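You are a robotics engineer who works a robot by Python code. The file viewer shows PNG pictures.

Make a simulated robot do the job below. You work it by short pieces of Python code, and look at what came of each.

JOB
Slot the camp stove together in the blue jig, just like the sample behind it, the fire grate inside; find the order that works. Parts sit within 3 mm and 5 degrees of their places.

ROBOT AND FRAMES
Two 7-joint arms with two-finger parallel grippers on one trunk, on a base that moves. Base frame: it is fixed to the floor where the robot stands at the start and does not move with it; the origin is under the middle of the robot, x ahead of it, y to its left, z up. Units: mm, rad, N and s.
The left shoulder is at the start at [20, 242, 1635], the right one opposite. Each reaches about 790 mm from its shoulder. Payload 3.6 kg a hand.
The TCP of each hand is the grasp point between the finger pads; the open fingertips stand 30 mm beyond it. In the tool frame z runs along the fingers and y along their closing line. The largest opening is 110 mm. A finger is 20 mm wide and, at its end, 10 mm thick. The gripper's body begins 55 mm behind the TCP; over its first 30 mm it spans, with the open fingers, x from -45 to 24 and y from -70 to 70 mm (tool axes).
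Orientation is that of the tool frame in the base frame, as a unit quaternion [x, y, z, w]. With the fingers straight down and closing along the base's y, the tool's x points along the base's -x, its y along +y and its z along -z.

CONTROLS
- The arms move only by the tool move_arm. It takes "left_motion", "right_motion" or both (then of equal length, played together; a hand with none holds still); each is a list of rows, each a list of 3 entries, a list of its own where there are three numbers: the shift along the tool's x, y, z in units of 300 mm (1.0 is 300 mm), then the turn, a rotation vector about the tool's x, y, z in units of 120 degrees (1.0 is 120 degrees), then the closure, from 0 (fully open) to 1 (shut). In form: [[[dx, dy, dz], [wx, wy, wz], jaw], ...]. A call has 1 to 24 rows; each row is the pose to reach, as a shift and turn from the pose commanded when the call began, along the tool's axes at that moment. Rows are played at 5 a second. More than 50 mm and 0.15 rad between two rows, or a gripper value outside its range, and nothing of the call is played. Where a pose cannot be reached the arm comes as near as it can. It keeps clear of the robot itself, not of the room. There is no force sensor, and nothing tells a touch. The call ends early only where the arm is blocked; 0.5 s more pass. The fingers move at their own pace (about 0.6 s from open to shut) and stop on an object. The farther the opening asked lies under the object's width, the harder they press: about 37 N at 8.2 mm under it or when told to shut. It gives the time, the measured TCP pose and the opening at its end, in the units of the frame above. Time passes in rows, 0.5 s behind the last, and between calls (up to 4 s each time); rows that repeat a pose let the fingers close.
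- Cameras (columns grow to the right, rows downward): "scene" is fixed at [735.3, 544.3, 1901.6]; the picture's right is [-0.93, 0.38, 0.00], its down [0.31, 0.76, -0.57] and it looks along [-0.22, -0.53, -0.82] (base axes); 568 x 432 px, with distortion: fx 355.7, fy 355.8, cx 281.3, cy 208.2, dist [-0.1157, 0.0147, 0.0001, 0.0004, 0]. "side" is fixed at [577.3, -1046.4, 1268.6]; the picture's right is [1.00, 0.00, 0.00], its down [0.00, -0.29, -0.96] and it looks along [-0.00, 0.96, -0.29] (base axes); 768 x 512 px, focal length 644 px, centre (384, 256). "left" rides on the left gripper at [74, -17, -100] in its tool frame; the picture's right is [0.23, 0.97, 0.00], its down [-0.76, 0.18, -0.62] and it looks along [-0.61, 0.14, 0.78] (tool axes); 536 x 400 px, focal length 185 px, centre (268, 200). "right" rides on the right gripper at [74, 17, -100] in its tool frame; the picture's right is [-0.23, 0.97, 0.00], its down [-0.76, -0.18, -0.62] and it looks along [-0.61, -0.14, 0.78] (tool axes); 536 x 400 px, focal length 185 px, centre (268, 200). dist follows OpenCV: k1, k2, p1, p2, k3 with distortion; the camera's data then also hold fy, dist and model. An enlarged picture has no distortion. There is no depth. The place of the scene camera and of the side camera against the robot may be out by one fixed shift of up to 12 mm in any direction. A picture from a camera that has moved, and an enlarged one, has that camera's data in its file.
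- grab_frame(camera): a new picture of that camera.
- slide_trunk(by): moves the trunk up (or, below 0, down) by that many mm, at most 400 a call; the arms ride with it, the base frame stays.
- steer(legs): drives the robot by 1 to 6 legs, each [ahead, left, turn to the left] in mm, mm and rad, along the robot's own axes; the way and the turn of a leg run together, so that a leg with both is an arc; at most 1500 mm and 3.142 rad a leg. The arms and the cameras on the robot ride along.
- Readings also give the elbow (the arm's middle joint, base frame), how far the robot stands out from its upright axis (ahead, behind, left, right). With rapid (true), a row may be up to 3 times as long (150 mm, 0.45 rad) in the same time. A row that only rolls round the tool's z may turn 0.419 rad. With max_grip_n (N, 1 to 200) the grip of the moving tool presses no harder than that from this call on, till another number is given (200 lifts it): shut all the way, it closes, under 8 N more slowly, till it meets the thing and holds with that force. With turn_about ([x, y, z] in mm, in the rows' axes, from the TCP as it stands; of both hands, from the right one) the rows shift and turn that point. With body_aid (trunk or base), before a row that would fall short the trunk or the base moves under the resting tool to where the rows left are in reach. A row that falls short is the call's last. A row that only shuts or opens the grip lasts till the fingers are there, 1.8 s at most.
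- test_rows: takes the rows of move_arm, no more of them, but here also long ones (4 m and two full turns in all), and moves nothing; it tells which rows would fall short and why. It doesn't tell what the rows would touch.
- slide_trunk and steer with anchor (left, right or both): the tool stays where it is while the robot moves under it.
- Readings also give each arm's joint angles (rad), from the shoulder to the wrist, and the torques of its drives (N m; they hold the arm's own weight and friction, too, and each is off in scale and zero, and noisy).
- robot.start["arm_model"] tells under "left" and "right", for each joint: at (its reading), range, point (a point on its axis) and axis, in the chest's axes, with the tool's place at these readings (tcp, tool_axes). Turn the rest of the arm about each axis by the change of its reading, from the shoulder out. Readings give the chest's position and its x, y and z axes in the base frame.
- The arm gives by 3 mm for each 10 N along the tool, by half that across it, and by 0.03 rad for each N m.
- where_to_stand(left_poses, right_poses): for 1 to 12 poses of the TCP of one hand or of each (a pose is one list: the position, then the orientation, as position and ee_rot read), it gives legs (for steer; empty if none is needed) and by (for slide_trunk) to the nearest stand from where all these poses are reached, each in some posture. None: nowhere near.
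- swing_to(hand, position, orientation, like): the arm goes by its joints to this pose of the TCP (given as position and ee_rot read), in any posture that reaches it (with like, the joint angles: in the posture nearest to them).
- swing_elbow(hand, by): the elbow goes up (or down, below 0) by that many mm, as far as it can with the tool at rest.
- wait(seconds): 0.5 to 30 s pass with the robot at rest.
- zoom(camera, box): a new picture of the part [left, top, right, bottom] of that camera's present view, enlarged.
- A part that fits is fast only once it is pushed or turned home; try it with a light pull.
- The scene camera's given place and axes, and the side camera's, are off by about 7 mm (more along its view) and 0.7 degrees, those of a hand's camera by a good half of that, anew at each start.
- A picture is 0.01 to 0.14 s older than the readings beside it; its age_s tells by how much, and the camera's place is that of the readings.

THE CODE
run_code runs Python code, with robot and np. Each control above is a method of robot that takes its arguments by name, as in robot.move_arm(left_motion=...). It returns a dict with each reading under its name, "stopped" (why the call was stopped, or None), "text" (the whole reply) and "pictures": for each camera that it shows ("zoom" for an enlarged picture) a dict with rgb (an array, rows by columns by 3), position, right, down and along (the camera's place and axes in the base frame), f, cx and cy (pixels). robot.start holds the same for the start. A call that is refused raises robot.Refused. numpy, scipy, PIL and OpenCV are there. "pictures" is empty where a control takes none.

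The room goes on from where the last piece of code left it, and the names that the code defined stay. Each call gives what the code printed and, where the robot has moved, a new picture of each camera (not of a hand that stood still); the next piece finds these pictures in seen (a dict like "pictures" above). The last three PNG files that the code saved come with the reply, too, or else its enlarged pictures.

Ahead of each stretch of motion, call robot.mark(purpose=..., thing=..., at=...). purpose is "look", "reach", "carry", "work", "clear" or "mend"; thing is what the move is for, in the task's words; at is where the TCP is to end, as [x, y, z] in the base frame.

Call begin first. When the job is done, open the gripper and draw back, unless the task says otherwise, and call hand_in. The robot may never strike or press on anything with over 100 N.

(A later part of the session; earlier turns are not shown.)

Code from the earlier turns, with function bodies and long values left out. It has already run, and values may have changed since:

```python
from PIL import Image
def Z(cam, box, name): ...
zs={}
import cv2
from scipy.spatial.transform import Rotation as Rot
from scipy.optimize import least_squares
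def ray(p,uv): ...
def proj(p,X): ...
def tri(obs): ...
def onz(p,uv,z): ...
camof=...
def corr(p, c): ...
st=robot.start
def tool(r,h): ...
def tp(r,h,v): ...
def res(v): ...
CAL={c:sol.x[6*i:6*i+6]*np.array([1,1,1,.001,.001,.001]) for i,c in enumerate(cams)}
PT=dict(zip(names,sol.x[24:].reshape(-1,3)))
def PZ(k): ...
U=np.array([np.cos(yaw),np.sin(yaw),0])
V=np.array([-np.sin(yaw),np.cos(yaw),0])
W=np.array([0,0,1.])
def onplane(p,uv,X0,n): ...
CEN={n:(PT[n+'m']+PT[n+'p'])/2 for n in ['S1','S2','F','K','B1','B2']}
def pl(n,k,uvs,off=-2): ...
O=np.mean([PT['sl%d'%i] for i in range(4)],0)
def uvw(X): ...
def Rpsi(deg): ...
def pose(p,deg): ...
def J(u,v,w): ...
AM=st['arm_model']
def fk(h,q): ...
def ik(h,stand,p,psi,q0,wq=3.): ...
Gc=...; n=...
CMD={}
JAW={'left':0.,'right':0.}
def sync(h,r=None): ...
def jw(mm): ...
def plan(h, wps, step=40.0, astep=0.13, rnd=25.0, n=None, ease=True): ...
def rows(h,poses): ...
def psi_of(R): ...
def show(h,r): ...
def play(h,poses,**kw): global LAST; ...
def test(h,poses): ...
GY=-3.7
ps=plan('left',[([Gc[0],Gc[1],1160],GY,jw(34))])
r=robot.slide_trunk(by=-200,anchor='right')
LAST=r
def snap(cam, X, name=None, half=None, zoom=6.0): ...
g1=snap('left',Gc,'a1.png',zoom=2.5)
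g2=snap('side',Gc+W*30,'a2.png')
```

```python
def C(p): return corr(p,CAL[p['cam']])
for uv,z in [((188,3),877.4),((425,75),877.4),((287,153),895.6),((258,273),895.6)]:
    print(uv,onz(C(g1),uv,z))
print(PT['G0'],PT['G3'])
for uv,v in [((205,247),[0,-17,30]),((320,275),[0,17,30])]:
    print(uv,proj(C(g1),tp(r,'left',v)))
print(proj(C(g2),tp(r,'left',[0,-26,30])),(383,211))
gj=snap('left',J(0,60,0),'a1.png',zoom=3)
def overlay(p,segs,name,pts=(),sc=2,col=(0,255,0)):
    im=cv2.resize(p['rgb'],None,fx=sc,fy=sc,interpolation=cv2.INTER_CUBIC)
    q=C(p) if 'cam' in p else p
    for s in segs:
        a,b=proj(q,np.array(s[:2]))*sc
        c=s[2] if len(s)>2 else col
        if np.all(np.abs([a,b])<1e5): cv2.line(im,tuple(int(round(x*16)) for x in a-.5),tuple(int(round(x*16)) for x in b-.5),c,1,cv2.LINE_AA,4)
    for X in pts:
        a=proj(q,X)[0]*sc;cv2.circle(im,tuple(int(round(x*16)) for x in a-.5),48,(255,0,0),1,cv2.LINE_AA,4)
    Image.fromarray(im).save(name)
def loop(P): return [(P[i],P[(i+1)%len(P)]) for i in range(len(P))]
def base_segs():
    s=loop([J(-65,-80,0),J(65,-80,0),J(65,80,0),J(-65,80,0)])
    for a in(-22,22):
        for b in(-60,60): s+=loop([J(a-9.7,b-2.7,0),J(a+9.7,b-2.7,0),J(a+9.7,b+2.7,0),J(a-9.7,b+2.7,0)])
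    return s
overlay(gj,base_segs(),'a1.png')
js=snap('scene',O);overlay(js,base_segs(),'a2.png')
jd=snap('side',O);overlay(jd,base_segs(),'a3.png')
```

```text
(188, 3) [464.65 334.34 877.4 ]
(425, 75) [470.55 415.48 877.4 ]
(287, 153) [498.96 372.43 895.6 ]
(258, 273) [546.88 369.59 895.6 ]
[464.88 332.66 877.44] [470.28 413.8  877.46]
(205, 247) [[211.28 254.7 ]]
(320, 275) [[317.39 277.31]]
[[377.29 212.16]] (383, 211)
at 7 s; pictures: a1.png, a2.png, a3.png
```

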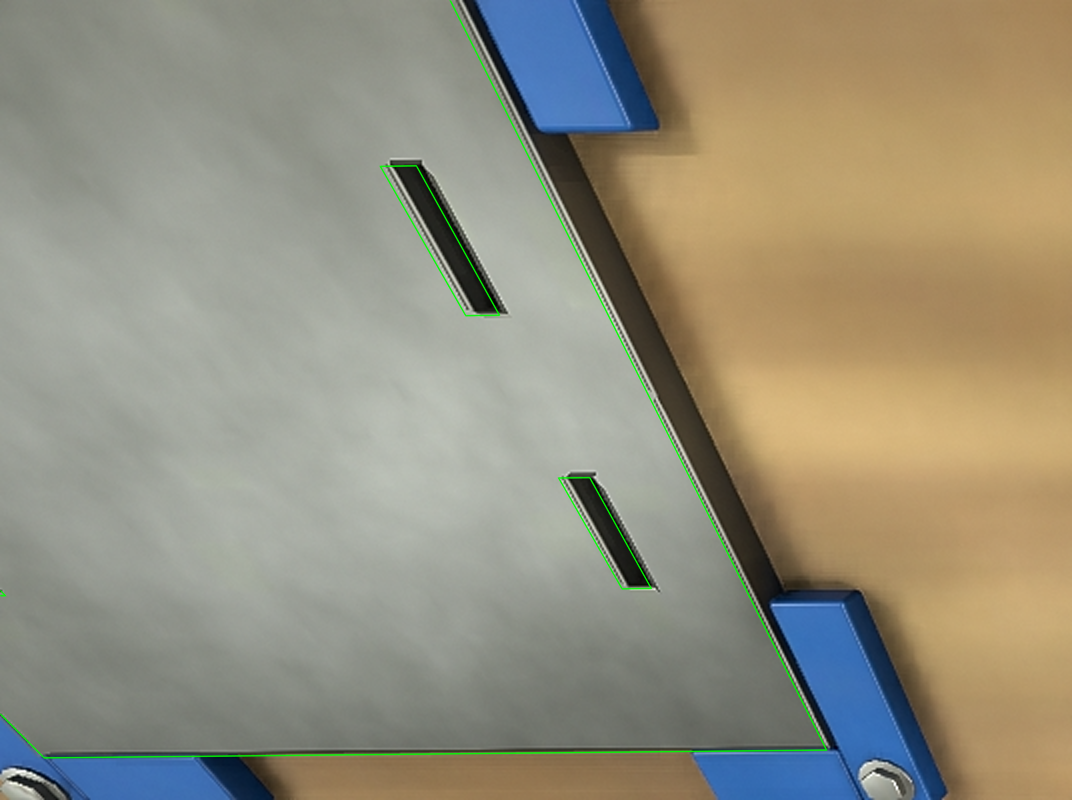

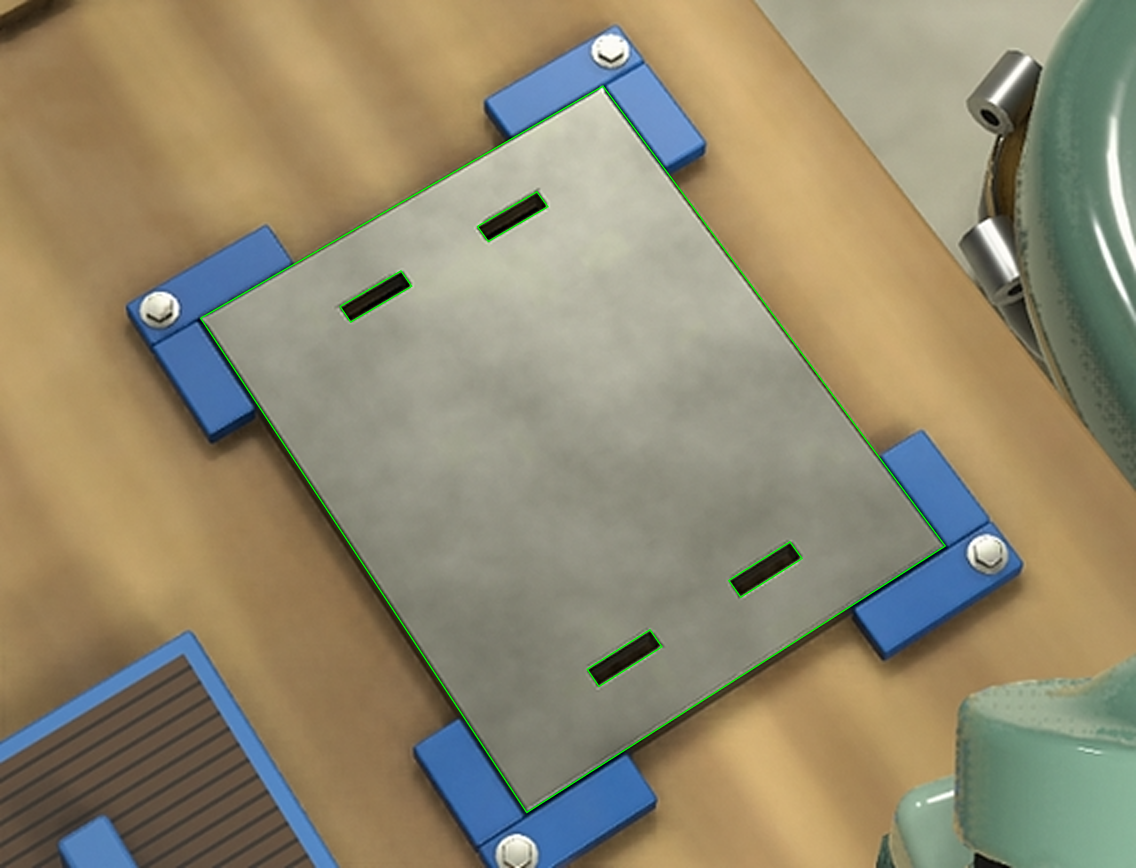

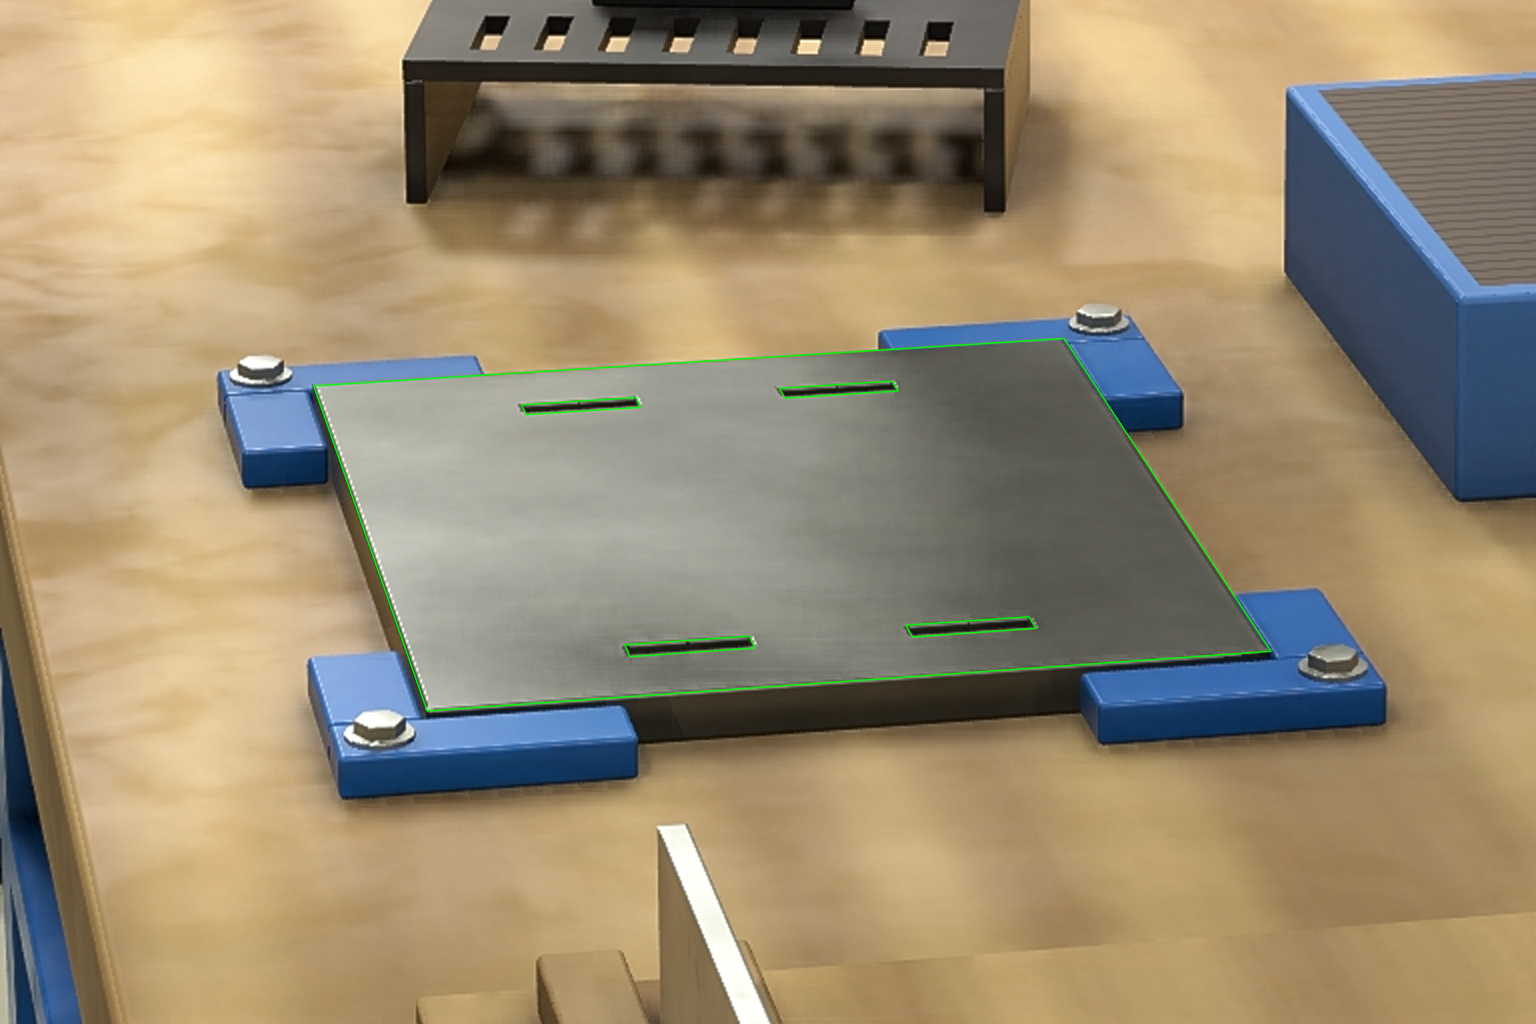

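```python
r=robot.slide_trunk(by=-51,anchor='right');LAST=r;print(r['text'])
sync('left')
g2=snap('side',Gc+W*30,'a2.png')
print(proj(C(g2),tp(r,'left',[0,-26,30])))
if r['stopped'] is None and abs(r['left_position'][2]-909.7)<1.5:
    r=play('left',[(CMD['left'][0],CMD['left'][1],1.0)],max_grip_n=30)
g1=snap('left',Gc,'a1.png',zoom=2.)
```

```text
t: 8.8
left_position: [525.0, 369.2, 909.2]
left_ee_rot: [0.031, 1.0, 0.0, 0.001]
left_width: 33.9
left_joint angles: [0.712, 0.065, 0.38, 1.038, 0.515, -2.065, 0.274]
left_joint torques: [11.42, 2.41, -1.11, 6.92, -0.04, 0.04, -0.01]
left_elbow: [251.9, 272.7, 1095.5]
right_position: [344.8, -566.4, 1243.1]
right_ee_rot: [0.001, 1.0, 0.0, -0.001]
right_width: 110.1
right_joint angles: [0.188, 1.812, -0.047, 1.609, 2.491, -2.03, 0.705]
right_joint torques: [4.3, 17.63, 8.95, -1.73, -0.17, -0.16, -0.18]
right_elbow: [59.2, -546.4, 1403.3]
trunk travel left (down, up): [-440.0, 323.0]
robot x, y, heading: [0.5, 2.4, 0.0]
stands out: [575.0, 270.0, 427.0, 636.0]
chest position: [18.9, -0.4, 1326.7]
chest axes: [[0.9987, 0.0, -0.0515], [0.0, 1.0, 0.0001], [0.0515, -0.0001, 0.9987]]
[[383.03 346.74]]
left t 10.3 uvw [ 32.1  233.82  51.3 ] meas-cmd [ 0.06  0.29 -0.4 ] rot err mrad [0. 0. 0.] w 5.4 stopped None
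   q [0.712, 0.065, 0.38, 1.037, 0.515, -2.063, 0.274] tau [10.87, 2.09, -0.93, 7.81, -0.36, -0.07, -0.1] chest [19.2, -0.6, 1326.6]
at 10 s; pictures: scene, left, side, a2.png, a1.png
```

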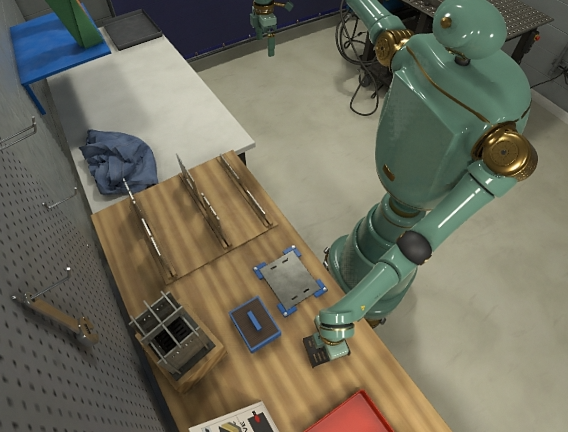

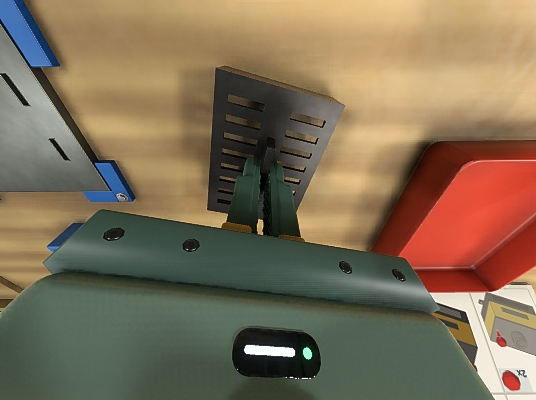

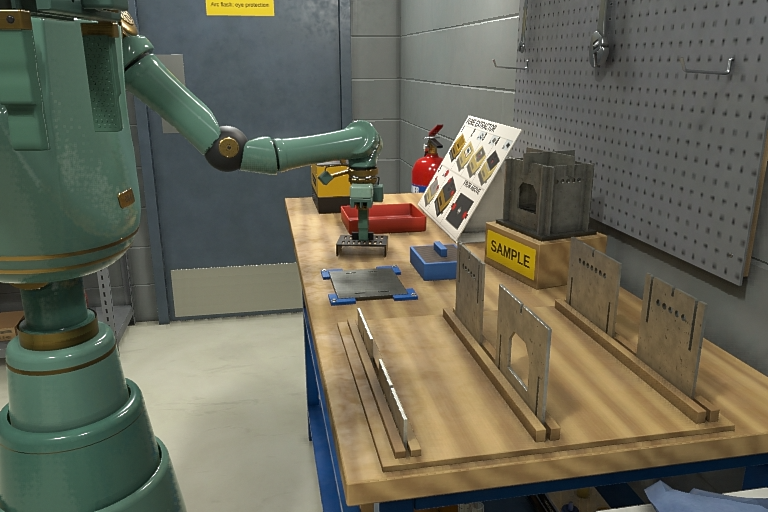

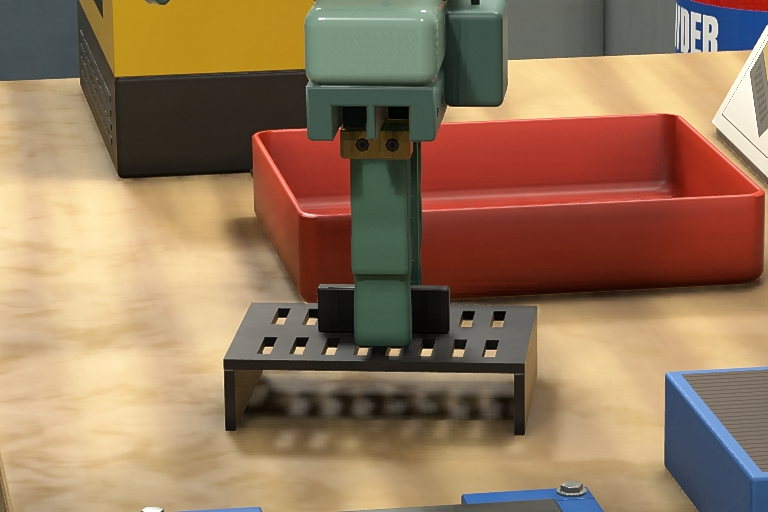

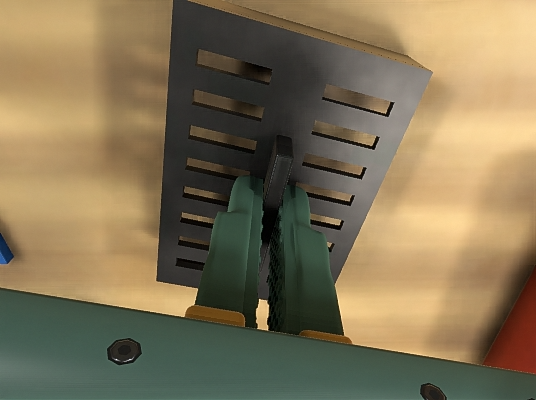

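```python
for uv in [(1287,88),(1462,295),(1462,498)]:
    print(uvw(onz(C(jd),np.array(uv)/2,849.4 if uv[1]>400 else 879)))
tgt=J(0,-1.3,924-O[2])
robot.mark(purpose='carry',thing='fire grate',at=[float(x) for x in tgt-W*7])
p0=CMD['left'][0]
ps=plan('left',[(p0+W*42,None,None),(J(0,10,955-O[2]),-79.3,None),(tgt,None,None)],step=32,astep=.12,rnd=20)
print(len(ps));t=test('left',ps)
if 'every row' in t['text']: r=play('left',ps)
def gr_segs(c,psi,h=28):
    a=np.radians(psi);e1=np.array([np.cos(a),np.sin(a),0]);e2=np.array([-np.sin(a),np.cos(a),0])
    P=[c+e1*x+e2*y for x,y in[(-56,-40.6),(56,-40.6),(56,40.6),(-56,40.6)]]
    return [(a,b,(255,0,255)) for a,b in loop(P)]+[(p,p-W*h,(255,0,255)) for p in P]
gc=J(0,0,28+6.7)
for cam,nm,z in [('left','a1.png',1.6),('scene','a2.png',6),('side','a3.png',6)]:
    zs['g'+cam]=p=snap(cam,J(0,0,20),zoom=z);overlay(p,base_segs()+gr_segs(gc,100.7),nm)
```

```text
[121.05 152.44  21.5 ]
[121.34  24.27  21.5 ]
[117.35   6.95  -8.1 ]
15
every row is in reach
left t 14.5 uvw [-2.09 -1.02 65.5 ] meas-cmd [-2.09  0.28 -1.  ] rot err mrad [ 0.26 -2.82 -0.2 ] w 5.4 stopped None
   q [0.71, -0.171, -0.101, 1.042, 0.661, -2.122, -0.48] tau [13.19, -2.3, -0.54, 8.55, -0.19, -0.04, -0.01] chest [19.5, 0.1, 1326.8]
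at 14 s; pictures: scene, left, side, a1.png, a2.png, a3.png
```

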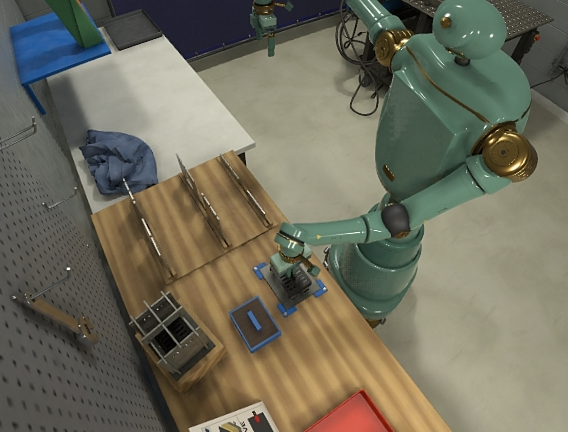

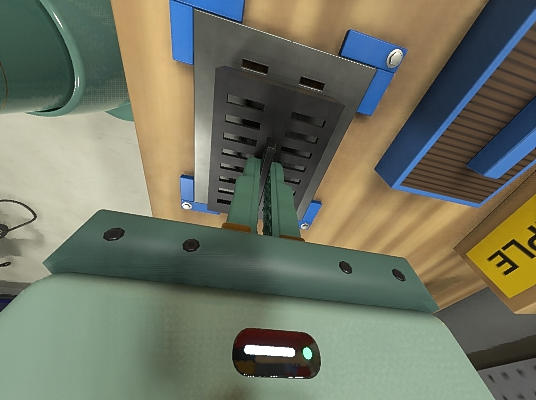

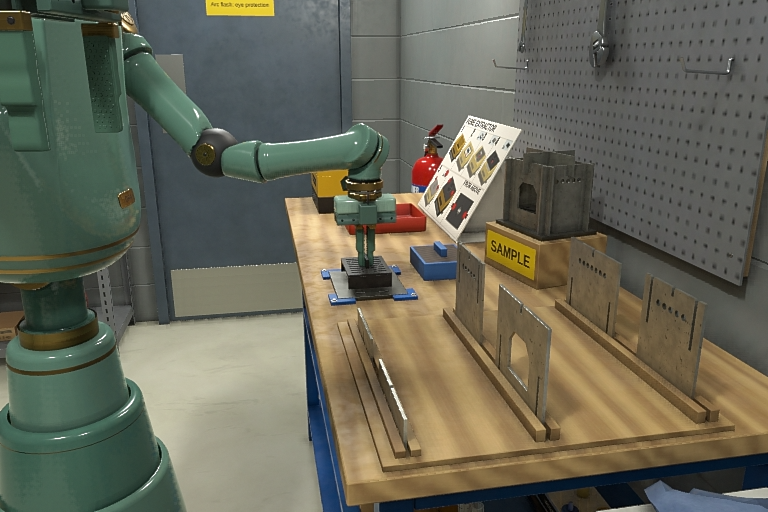

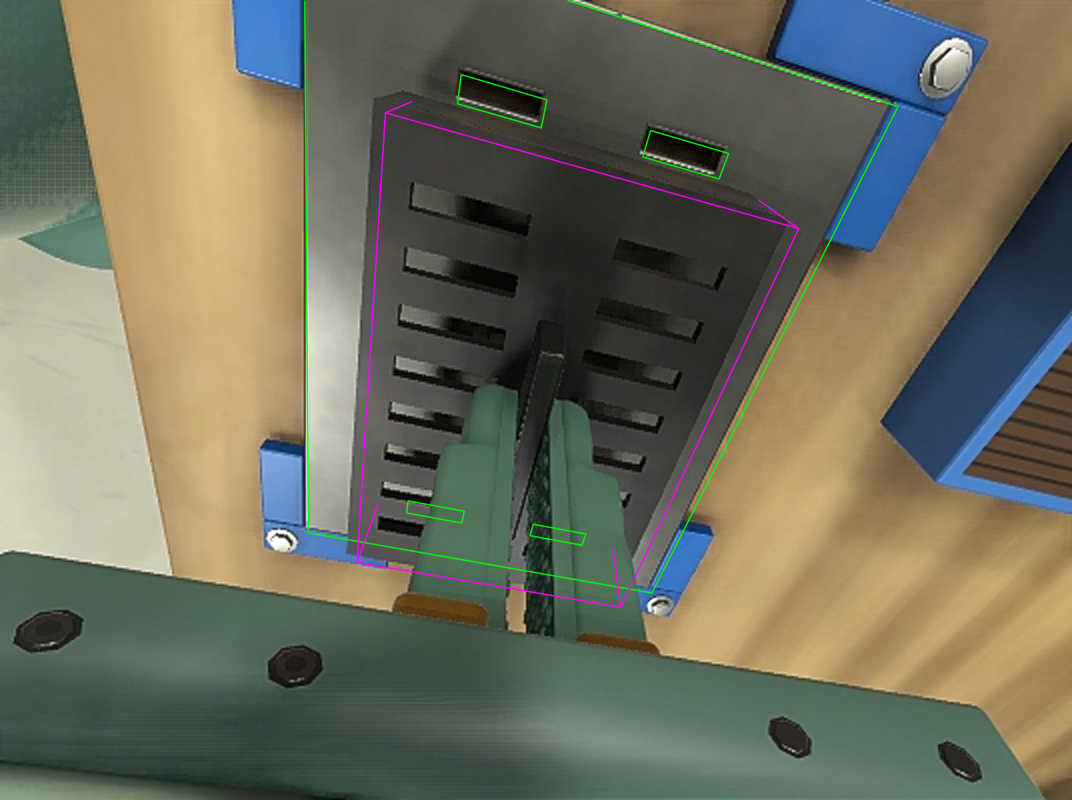

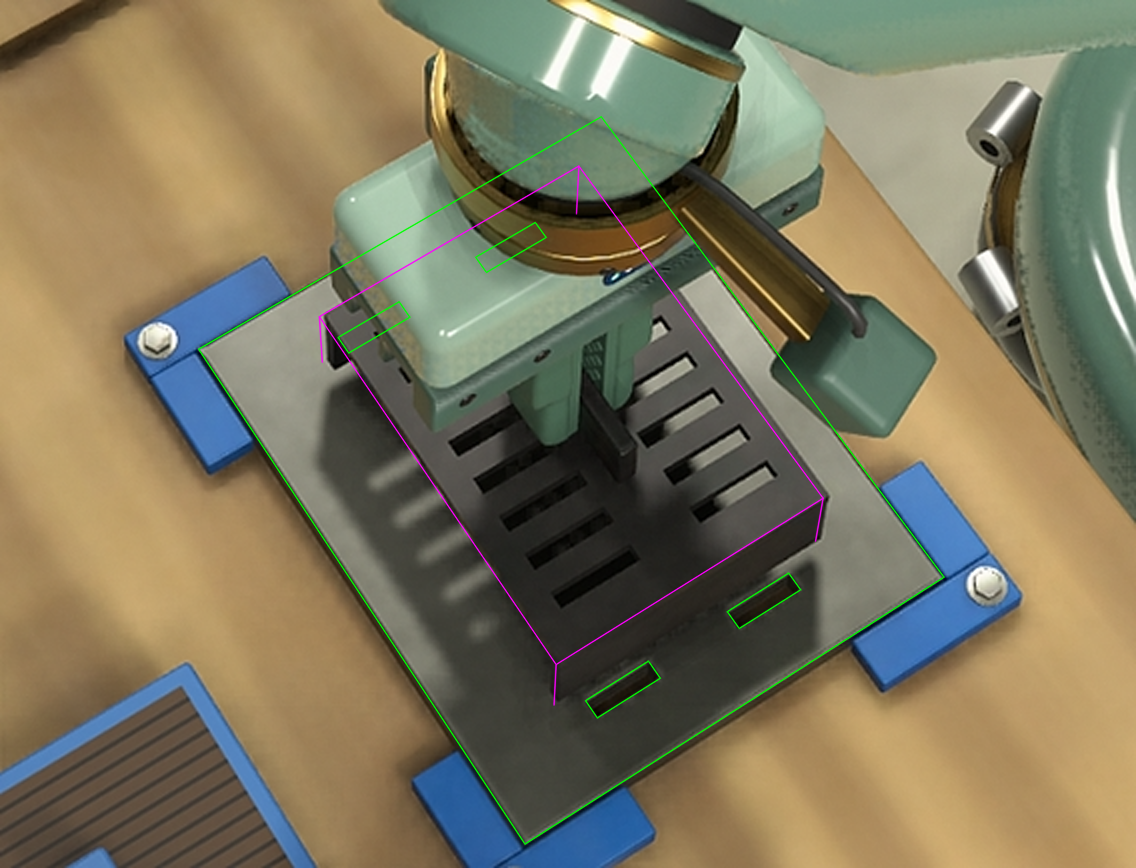

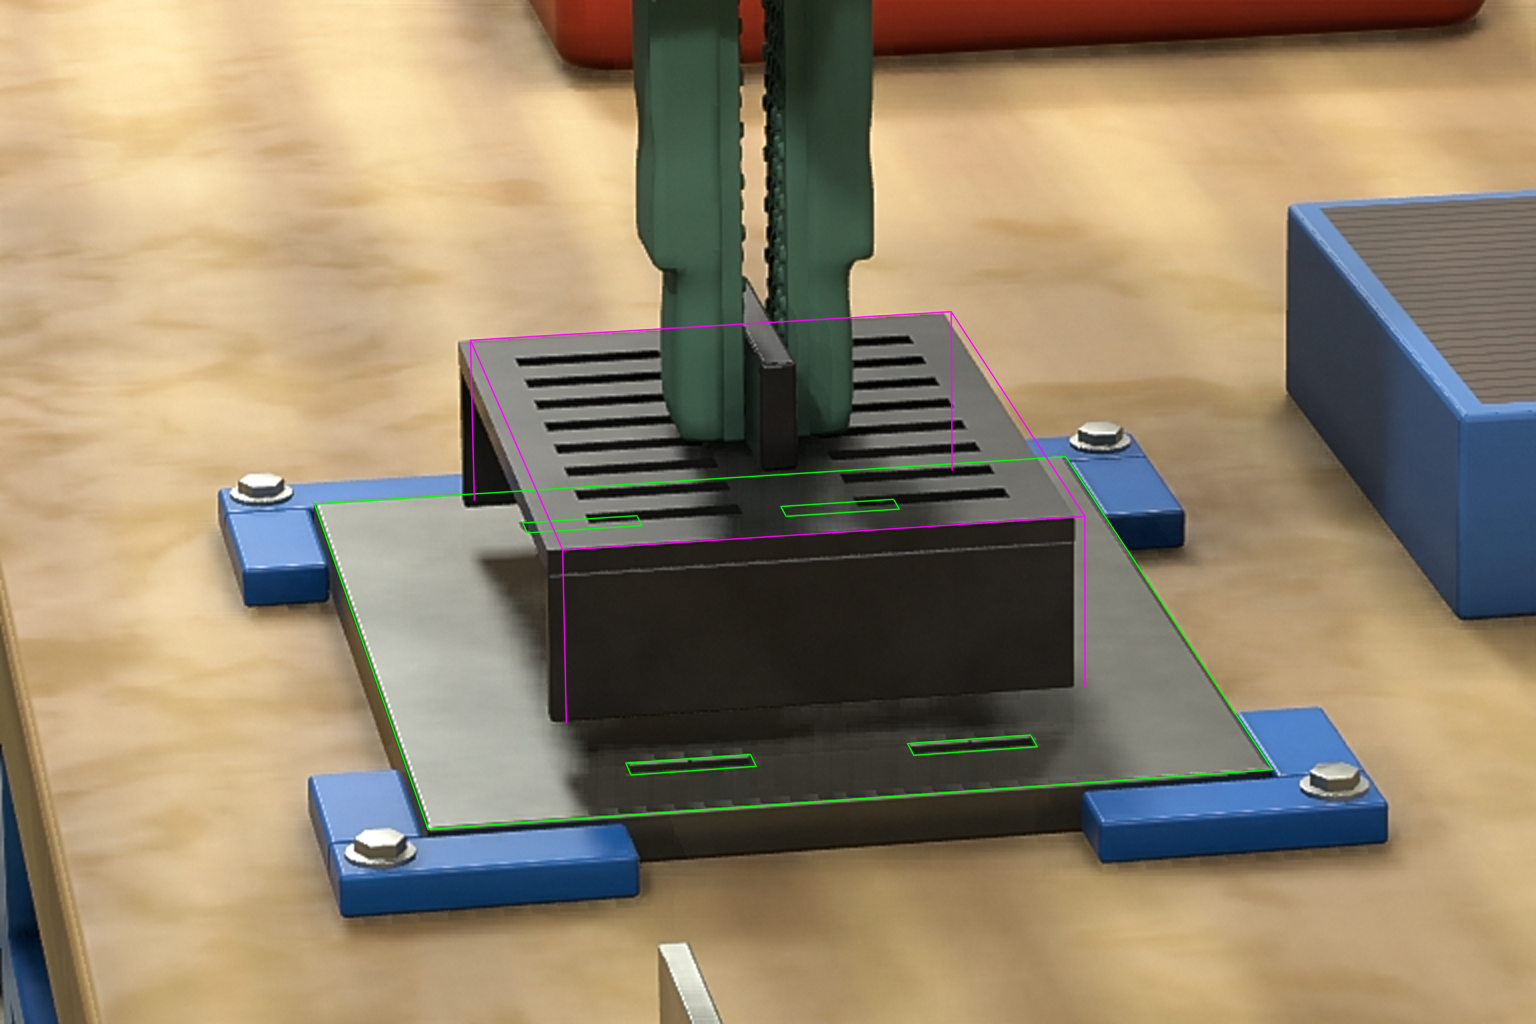

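```python
from scipy.ndimage import map_coordinates, gaussian_filter1d
def profile(p,q,a,b,w=10,t0=0.,t1=1.):
    A,B=proj(q,np.array([a+(b-a)*t0,a+(b-a)*t1]));d=B-A;Ln=np.linalg.norm(d);d/=Ln;nn=np.array([-d[1],d[0]])
    ts=np.linspace(0,Ln,max(4,int(Ln)));os_=np.arange(-w,w+.01,.25)
    P=A[None,None]+ts[:,None,None]*d+os_[None,:,None]*nn
    im=np.log(p['rgb'].astype(float)+8)
    pr=np.stack([map_coordinates(im[...,c],[P[...,1]-.5,P[...,0]-.5],order=1,mode='nearest').mean(0) for c in range(3)],-1)
    return os_,pr,(A+B)/2,nn
def edge(p,a,b,w=8,t0=0.,t1=1.,q=None,sign=0):
    q=q or C(p)
    os_,pr,m,nn=profile(p,q,np.array(a),np.array(b),w,t0,t1)
    g=gaussian_filter1d(pr,2,axis=0,order=1)*4
    G=np.linalg.norm(g,axis=1) if sign==0 else np.maximum(0,sign*g.mean(1))*1.73
    i=int(np.clip(np.argmax(G),1,len(G)-2));den=G[i-1]-2*G[i]+G[i+1]
    o=os_[i]+(.25*.5*(G[i-1]-G[i+1])/den if den<0 else 0)
    return m+o*nn,o,G[i]
def linres(q,a,b,uv):
    A,B=proj(q,np.array([a,b]));d=B-A;d/=np.linalg.norm(d);return (uv-A)@np.array([-d[1],d[0]])
def gJ(x,u,v,w):
    a=np.radians(x[3]);return J(x[0]+u*np.cos(a)-v*np.sin(a),x[1]+u*np.sin(a)+v*np.cos(a),x[2]+w)
x0=np.array([-2,0.3,34.7,0,40.6,56])
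def GE(x):
    a,b=x[4],x[5]
    return {'+v':(gJ(x,-a,b,0),gJ(x,a,b,0)),'-v':(gJ(x,-a,-b,0),gJ(x,a,-b,0)),'+u':(gJ(x,a,-b,0),gJ(x,a,b,0)),'-u':(gJ(x,-a,-b,0),gJ(x,-a,b,0)),
     '-vb':(gJ(x,-a,-b,-28),gJ(x,a,-b,-28)),'+vb':(gJ(x,-a,b,-28),gJ(x,a,b,-28)),'c--':(gJ(x,-a,-b,0),gJ(x,-a,-b,-28)),'c+-':(gJ(x,a,-b,0),gJ(x,a,-b,-28)),'c-+':(gJ(x,-a,b,0),gJ(x,-a,b,-28))}
M=[]
for k,e,t0,t1 in [('gscene','+v',.05,.45),('gscene','+v',.55,.95),('gscene','+u',.4,.9),('gscene','-u',.55,.9),('gscene','+u',.02,.15),('gscene','-v',.9,.99),('gscene','+vb',.05,.3),('gscene','+vb',.7,.95),('gscene','c-+',.2,.8),
 ('gside','-v',.05,.45),('gside','-v',.55,.95),('gside','+v',.03,.3),('gside','+v',.85,.98),('gside','+u',.1,.9),('gside','-vb',.05,.45),('gside','-vb',.55,.95),('gside','c--',.3,.9),('gside','c+-',.3,.9),('gside','c-+',.3,.9)]:
    uv,o,g=edge(zs[k],*GE(x0)[e],w=4,t0=t0,t1=t1);M.append((k,e,uv));print(k,e,'%.2f %.2f'%(o,g))
s=least_squares(lambda x:[linres(C(zs[k]),*GE(x)[e],uv) for k,e,uv in M],x0,loss='soft_l1',f_scale=.5);print(s.x,s.fun)
```

```text
gscene +v 0.03 0.46
gscene +v 0.46 0.10
gscene +u 3.17 0.26
gscene -u 0.21 0.60
gscene +u 1.29 0.73
gscene -v 0.48 0.31
gscene +vb 0.57 0.84
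gscene +vb -2.81 0.32
gscene c-+ 1.03 1.11
gside -v 0.21 0.99
gside -v 0.34 0.91
gside +v 0.48 0.30
gside +v 0.74 0.53
gside +u 1.42 0.34
gside -vb -0.35 0.28
gside -vb -0.38 0.62
gside c-- 1.28 0.76
gside c+- -0.99 1.41
gside c-+ -1.00 1.69
[-1.63  0.28 34.59 -0.35 40.96 55.8 ] [-0.08 -0.14  1.51 -0.16  0.4   0.5   0.53 -3.47  0.58  0.2   0.08  0.13  0.07 -0.34 -0.33 -0.63  0.04  0.27  0.04]
at 14 s; pictures: none, as the robot has not moved
```

```python
p1=CMD['left'][0]+U*1.8-V*.3-W*7.2
ps=plan('left',[(p1,-79.1,None)],n=3)
r=play('left',ps)
gc=J(0,0,28)
for cam,nm,z in [('scene','a2.png',6),('side','a3.png',6)]:
    zs['g'+cam]=p=snap(cam,J(0,0,20),zoom=z);overlay(p,base_segs()+gr_segs(gc,100.7),nm)
x0=np.array([0,0,28,0,40.9,55.8])
M=[]
GL=[('gscene','+v',.05,.45),('gscene','+v',.55,.95),('gscene','-u',.55,.9),('gscene','+u',.02,.15),('gscene','-v',.9,.99),('gscene','+vb',.05,.3),('gscene','c-+',.2,.8),
 ('gside','-v',.05,.45),('gside','-v',.55,.95),('gside','+v',.03,.3),('gside','+v',.85,.98),('gside','+u',.1,.9),('gside','-vb',.05,.45),('gside','-vb',.55,.95),('gside','c--',.3,.9),('gside','c+-',.3,.9),('gside','c-+',.3,.9)]
for k,e,t0,t1 in GL:
    uv,o,g=edge(zs[k],*GE(x0)[e],w=4,t0=t0,t1=t1);M.append((k,e,uv))
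s=least_squares(lambda x:[linres(C(zs[k]),*GE(x)[e],uv) for k,e,uv in M],x0,loss='soft_l1',f_scale=.5);print(s.x,s.fun)
```

```text
left t 15.5 uvw [ 0.92 -0.16 59.9 ] meas-cmd [-0.88  1.44  0.6 ] rot err mrad [-2.55 -3.08  3.29] w 5.4 stopped None
   q [0.721, -0.161, -0.115, 1.004, 0.654, -2.079, -0.496] tau [12.97, -2.73, -0.14, 7.89, -0.13, -0.08, 0.03] chest [19.4, 0.0, 1326.8]
[ 0.63 -0.01 28.22 -0.38 40.93 55.8 ] [-0.22 -0.4   0.02  1.01  0.27  0.26  0.52  0.35  0.17  0.1  -0.02 -0.17 -0.39 -0.54  0.13  0.14  0.05]
at 16 s; pictures: scene, left, side, a2.png, a3.png
```

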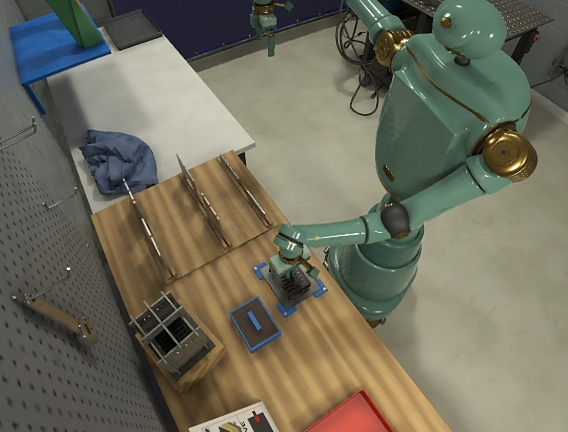

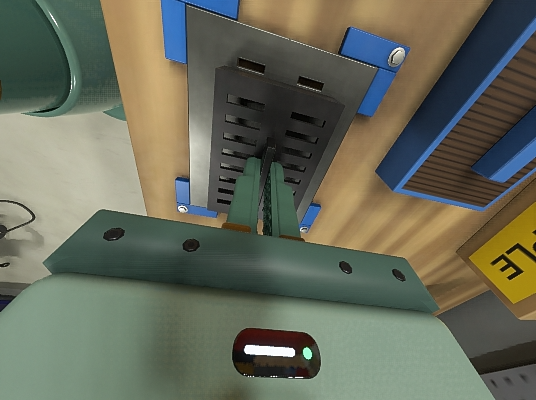

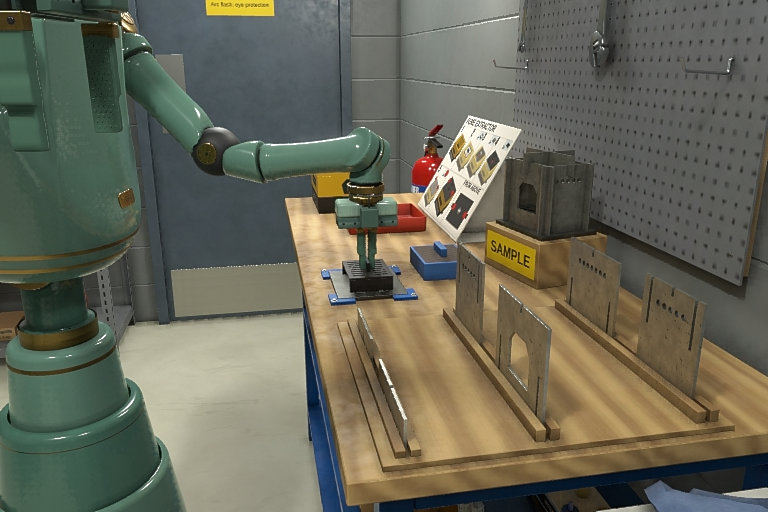

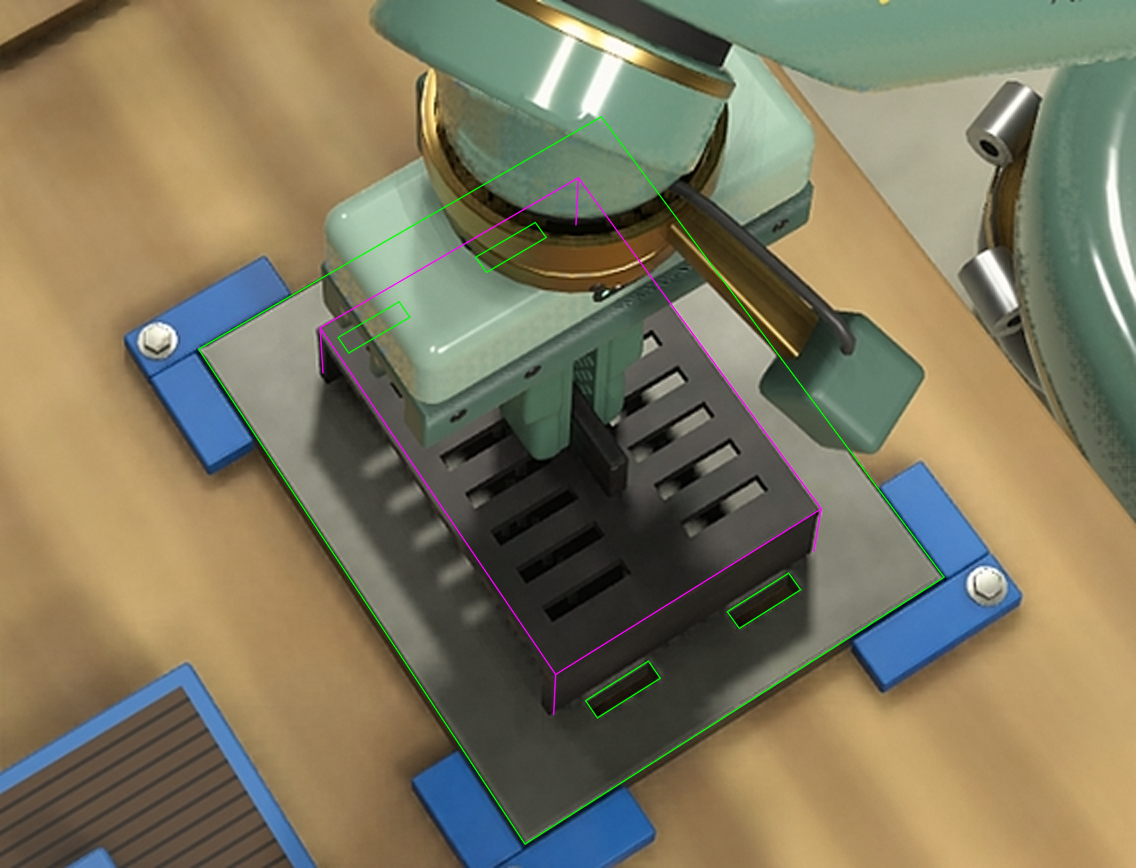

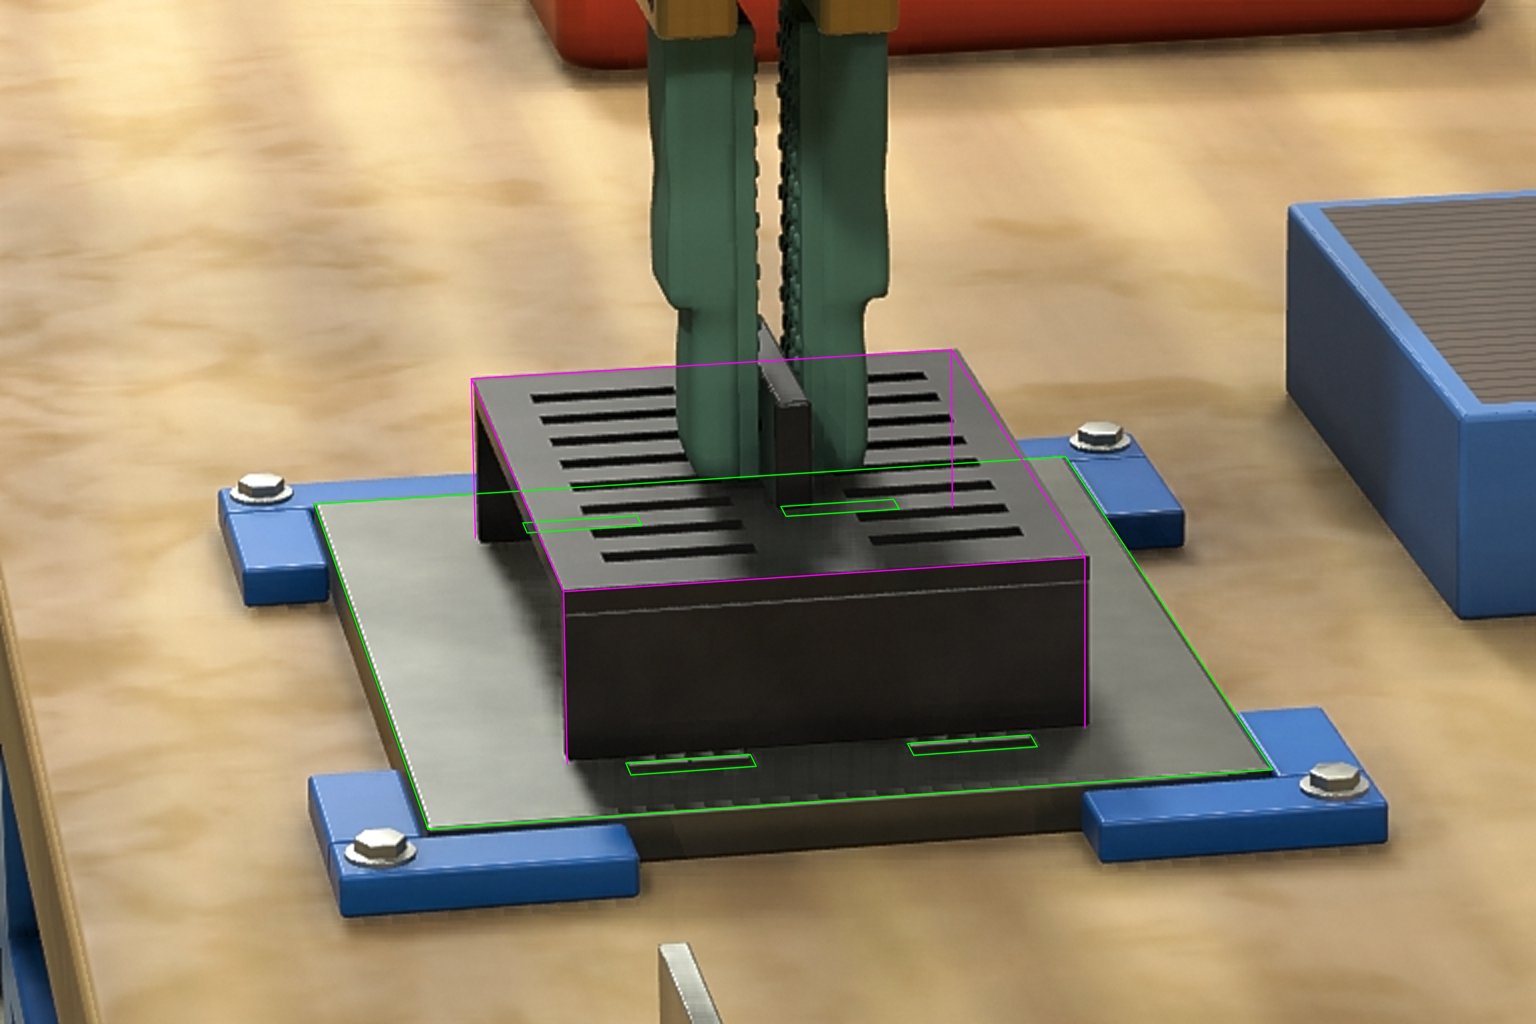

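```python
zs['leg']=Z('side',[230,280,480,512],'a1.png');camof['leg']='side'
pl0=corr(st['pictures']['left'],CAL['left'])
for uv in [(152,81),(402,97),(150,83)]:
    print(uv,[uvw(onz(pl0,uv,z))[:2] for z in (0,100,200)])
sd=corr(st['pictures']['side'],CAL['side'])
for uv in [(310,440),(306,400),(330,512)]: print(uv,[uvw(onz(sd,uv,z))[:2] for z in (0,100,200)])
c=J(-425,-205,0);HD=np.radians(66.5);print(c)
Rb=Rot.from_euler('z',HD)
for pr,tilt in [((380,70,1080),20),((400,110,1060),22)]:
    pw=Rb.apply(pr)+[c[0],c[1],0];d=O-pw;az=np.degrees(np.arctan2(d[1],d[0]))
    Rw=Rpsi(az-10)*Rot.from_euler('y',-tilt,degrees=True)
    print(uvw(pw),az,Rw.as_matrix()[:,2])
    Rr=Rb.inv()*Rw
    p0=CMD['left'][0];sj=JAW['left'];JAW['left']=jw(26)
    ps=plan('left',[(p0+W*60,None,None),(pr,Rr,None)]);JAW['left']=sj
    print(len(ps));test('left',ps)
```

```text
(152, 81) [array([ -71.91, -564.16]), array([ -84.6 , -511.89]), array([ -97.29, -459.62])]
(402, 97) [array([-64.49, 829.76]), array([-77.8 , 764.88]), array([-91.11, 700.  ])]
(150, 83) [array([ -61.96, -578.18]), array([ -75.49, -524.73]), array([ -89.01, -471.28])]
(310, 440) [array([-77.39, 819.96]), array([-85.97, 663.1 ]), array([-94.54, 506.23])]
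(306, 400) [array([ -70.74, 1102.33]), array([-79.84, 923.15]), array([-88.94, 743.97])]
(330, 512) [array([-49.46, 431.04]), array([-60.24, 304.91]), array([-71.02, 178.77])]
[ 157.32 -146.55  857.5 ]
[-269.3   148.64  222.5 ] -18.195545508256828 [ 0.3  -0.16 -0.94]
8
every row is in reach
[-291.15  187.66  202.5 ] -22.10429942539695 [ 0.32 -0.2  -0.93]
8
every row is in reach
at 16 s; pictures: scene, side, a1.png
```

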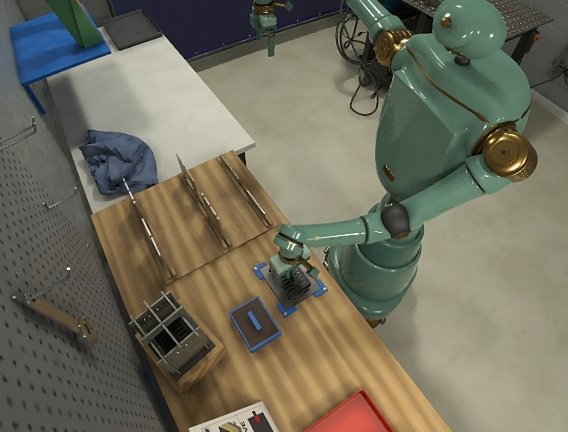

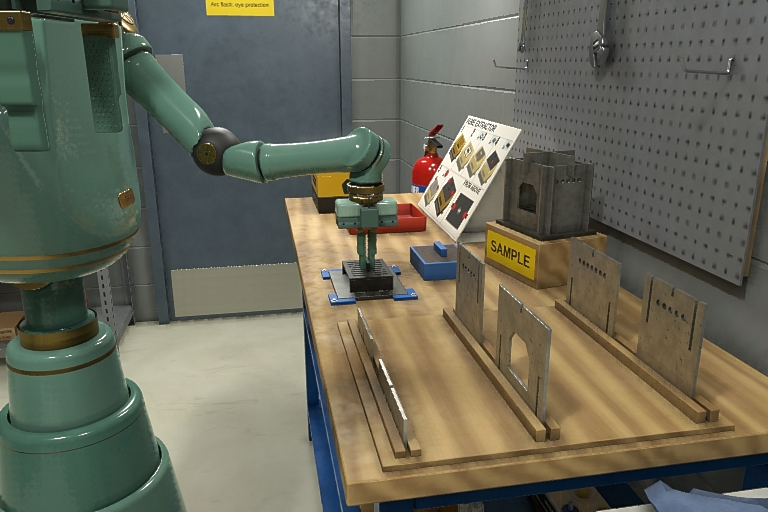

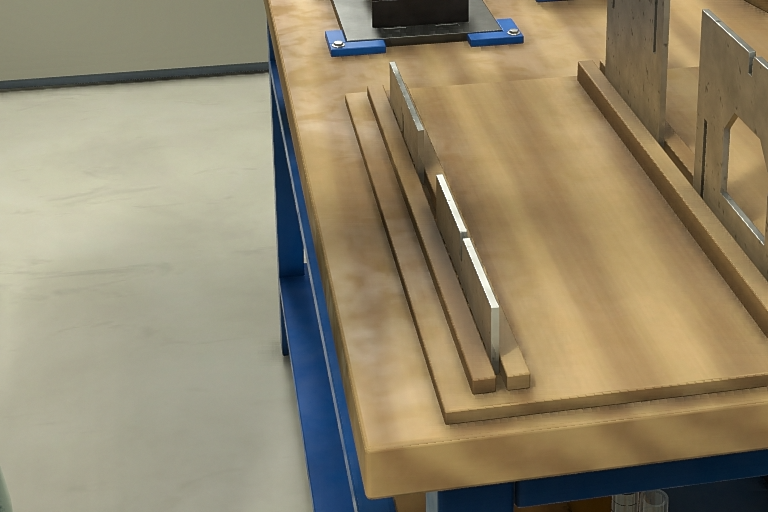

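```python
pr=np.array([380,70,1080.])
Rr=Rb.inv()*(Rpsi(-26)*Rot.from_euler('y',-25,degrees=True))
robot.mark(purpose='clear',thing='fire grate',at=[float(x) for x in pr])
p0=CMD['left'][0];R0=CMD['left'][1]
JAW['left']=jw(26)
ps=[(p0,R0,jw(26))]*2+plan('left',[(p0+W*60,None,None),(pr,Rr,None)])
r=play('left',ps)
th=HD;Mx=np.array([[np.sin(th),-(1-np.cos(th))],[1-np.cos(th),np.sin(th)]])/th
al=np.linalg.solve(Mx,c[:2]-np.array([.5,2.4]));print(al)
robot.mark(purpose='reach',thing='side wall',at=[float(x) for x in CEN['S1']-W*8])
r=robot.steer(legs=[[float(al[0]),float(al[1]),float(th)]]);LAST=r;print(r['text'])
sync('left');sync('right')
print(uvw(r['right_position']),uvw(r['left_position']),uvw(r['chest position']),psi_of(CMD['right'][1]))
```

```text
left t 19.3 uvw [-166.99  -32.96  222.9 ] meas-cmd [-1.01  0.6   0.4 ] rot err mrad [ 2.95  4.29 -2.3 ] w 25.4 stopped None
   q [0.815, 0.518, -0.841, 2.046, 1.897, -2.039, 0.253] tau [9.38, -0.07, 3.67, 3.96, 0.25, 0.26, -0.12] chest [19.3, 0.0, 1326.4]
[  52.36 -222.85]
t: 22.5
left_position: [243.0, 227.5, 1080.8]
left_ee_rot: [0.218, 0.952, -0.051, 0.209]
left_width: 25.4
left_joint angles: [0.812, 0.52, -0.841, 2.047, 1.897, -2.039, 0.253]
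left_joint torques: [9.65, 0.14, 3.44, 3.99, 0.28, 0.2, -0.01]
left_elbow: [-93.3, 224.9, 1138.0]
right_position: [814.5, -55.8, 1240.2]
right_ee_rot: [-0.549, 0.836, 0.0, -0.001]
right_width: 110.1
right_joint angles: [0.192, 1.81, -0.051, 1.611, 2.491, -2.03, 0.705]
right_joint torques: [5.04, 17.66, 8.64, -2.16, -0.11, -0.26, -0.19]
right_elbow: [680.3, -311.7, 1402.7]
trunk travel left (down, up): [-440.0, 323.0]
robot x, y, heading: [156.7, -145.7, 1.167]
stands out: [438.0, 284.0, 451.0, 637.0]
chest position: [166.4, -129.6, 1325.4]
chest axes: [[0.3951, 0.9171, -0.0525], [-0.9184, 0.3957, 0.0007], [0.0214, 0.048, 0.9986]]
[ 237.61 -237.84  382.7 ] [-271.36  146.64  223.3 ] [-412.93 -190.03  467.9 ] 66.58574971112502
at 22 s; pictures: scene, right, left, side
```

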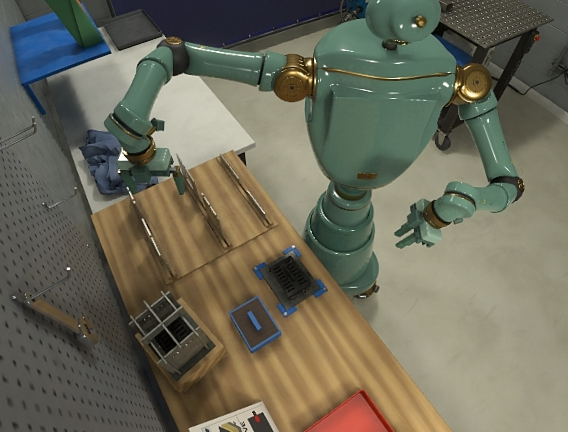

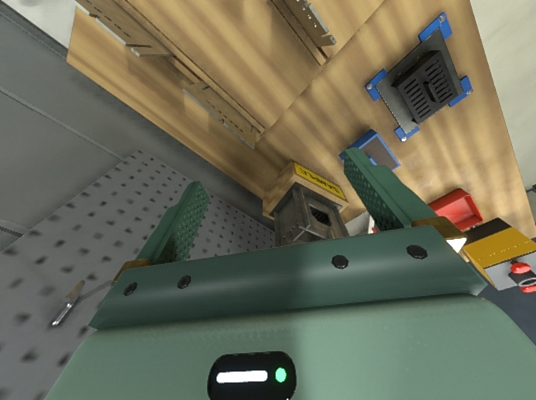

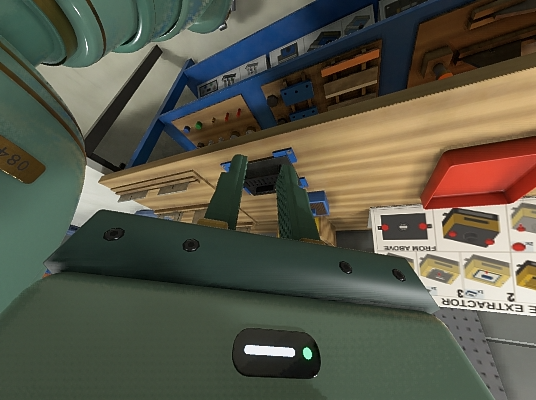

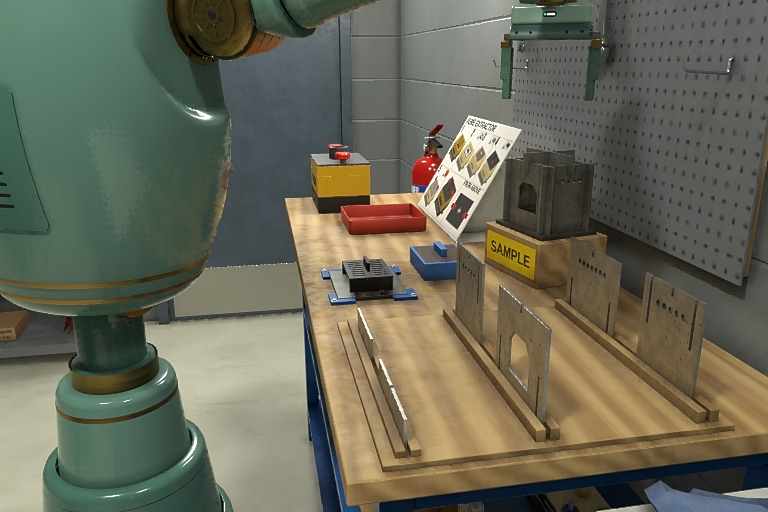

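```python
GRC=J(.6,0,28)
def wall_segs(n,L,H,col=(0,255,255)):
    c=CEN[n];s=[]
    for du in(-2,2):
        s+=[(a,b,col) for a,b in loop([c+U*du-V*L/2,c+U*du+V*L/2,c+U*du+V*L/2-W*H,c+U*du-V*L/2-W*H])]
    return s
def fing_segs(r,h,col=(255,0,0)):
    w=r[h+'_width']/2;s=[]
    for sg in(-1,1):
        s+=[(a,b,col) for a,b in loop([tp(r,h,[x,sg*y,30]) for x,y in[(-10,w),(10,w),(10,w+10),(-10,w+10)]])]
        s+=[(tp(r,h,[x,sg*w,30]),tp(r,h,[x,sg*w,-10]),col) for x in(-10,10)]
    return s
RACK=wall_segs('S1',120,130)+wall_segs('S2',120,130)+wall_segs('F',150,130)+wall_segs('K',150,130)+wall_segs('B1',150,37)+wall_segs('B2',120,37)
rA=snap('right',O,zoom=4);overlay(rA,base_segs()+gr_segs(GRC,100.3),'a1.png')
rB=snap('right',CEN['K'],zoom=2);overlay(rB,RACK,'a2.png')
sA=snap('side',r['right_position']);overlay(sA,fing_segs(r,'right'),'a3.png',sc=1)
```

```text
at 22 s; pictures: a1.png, a2.png, a3.png
```

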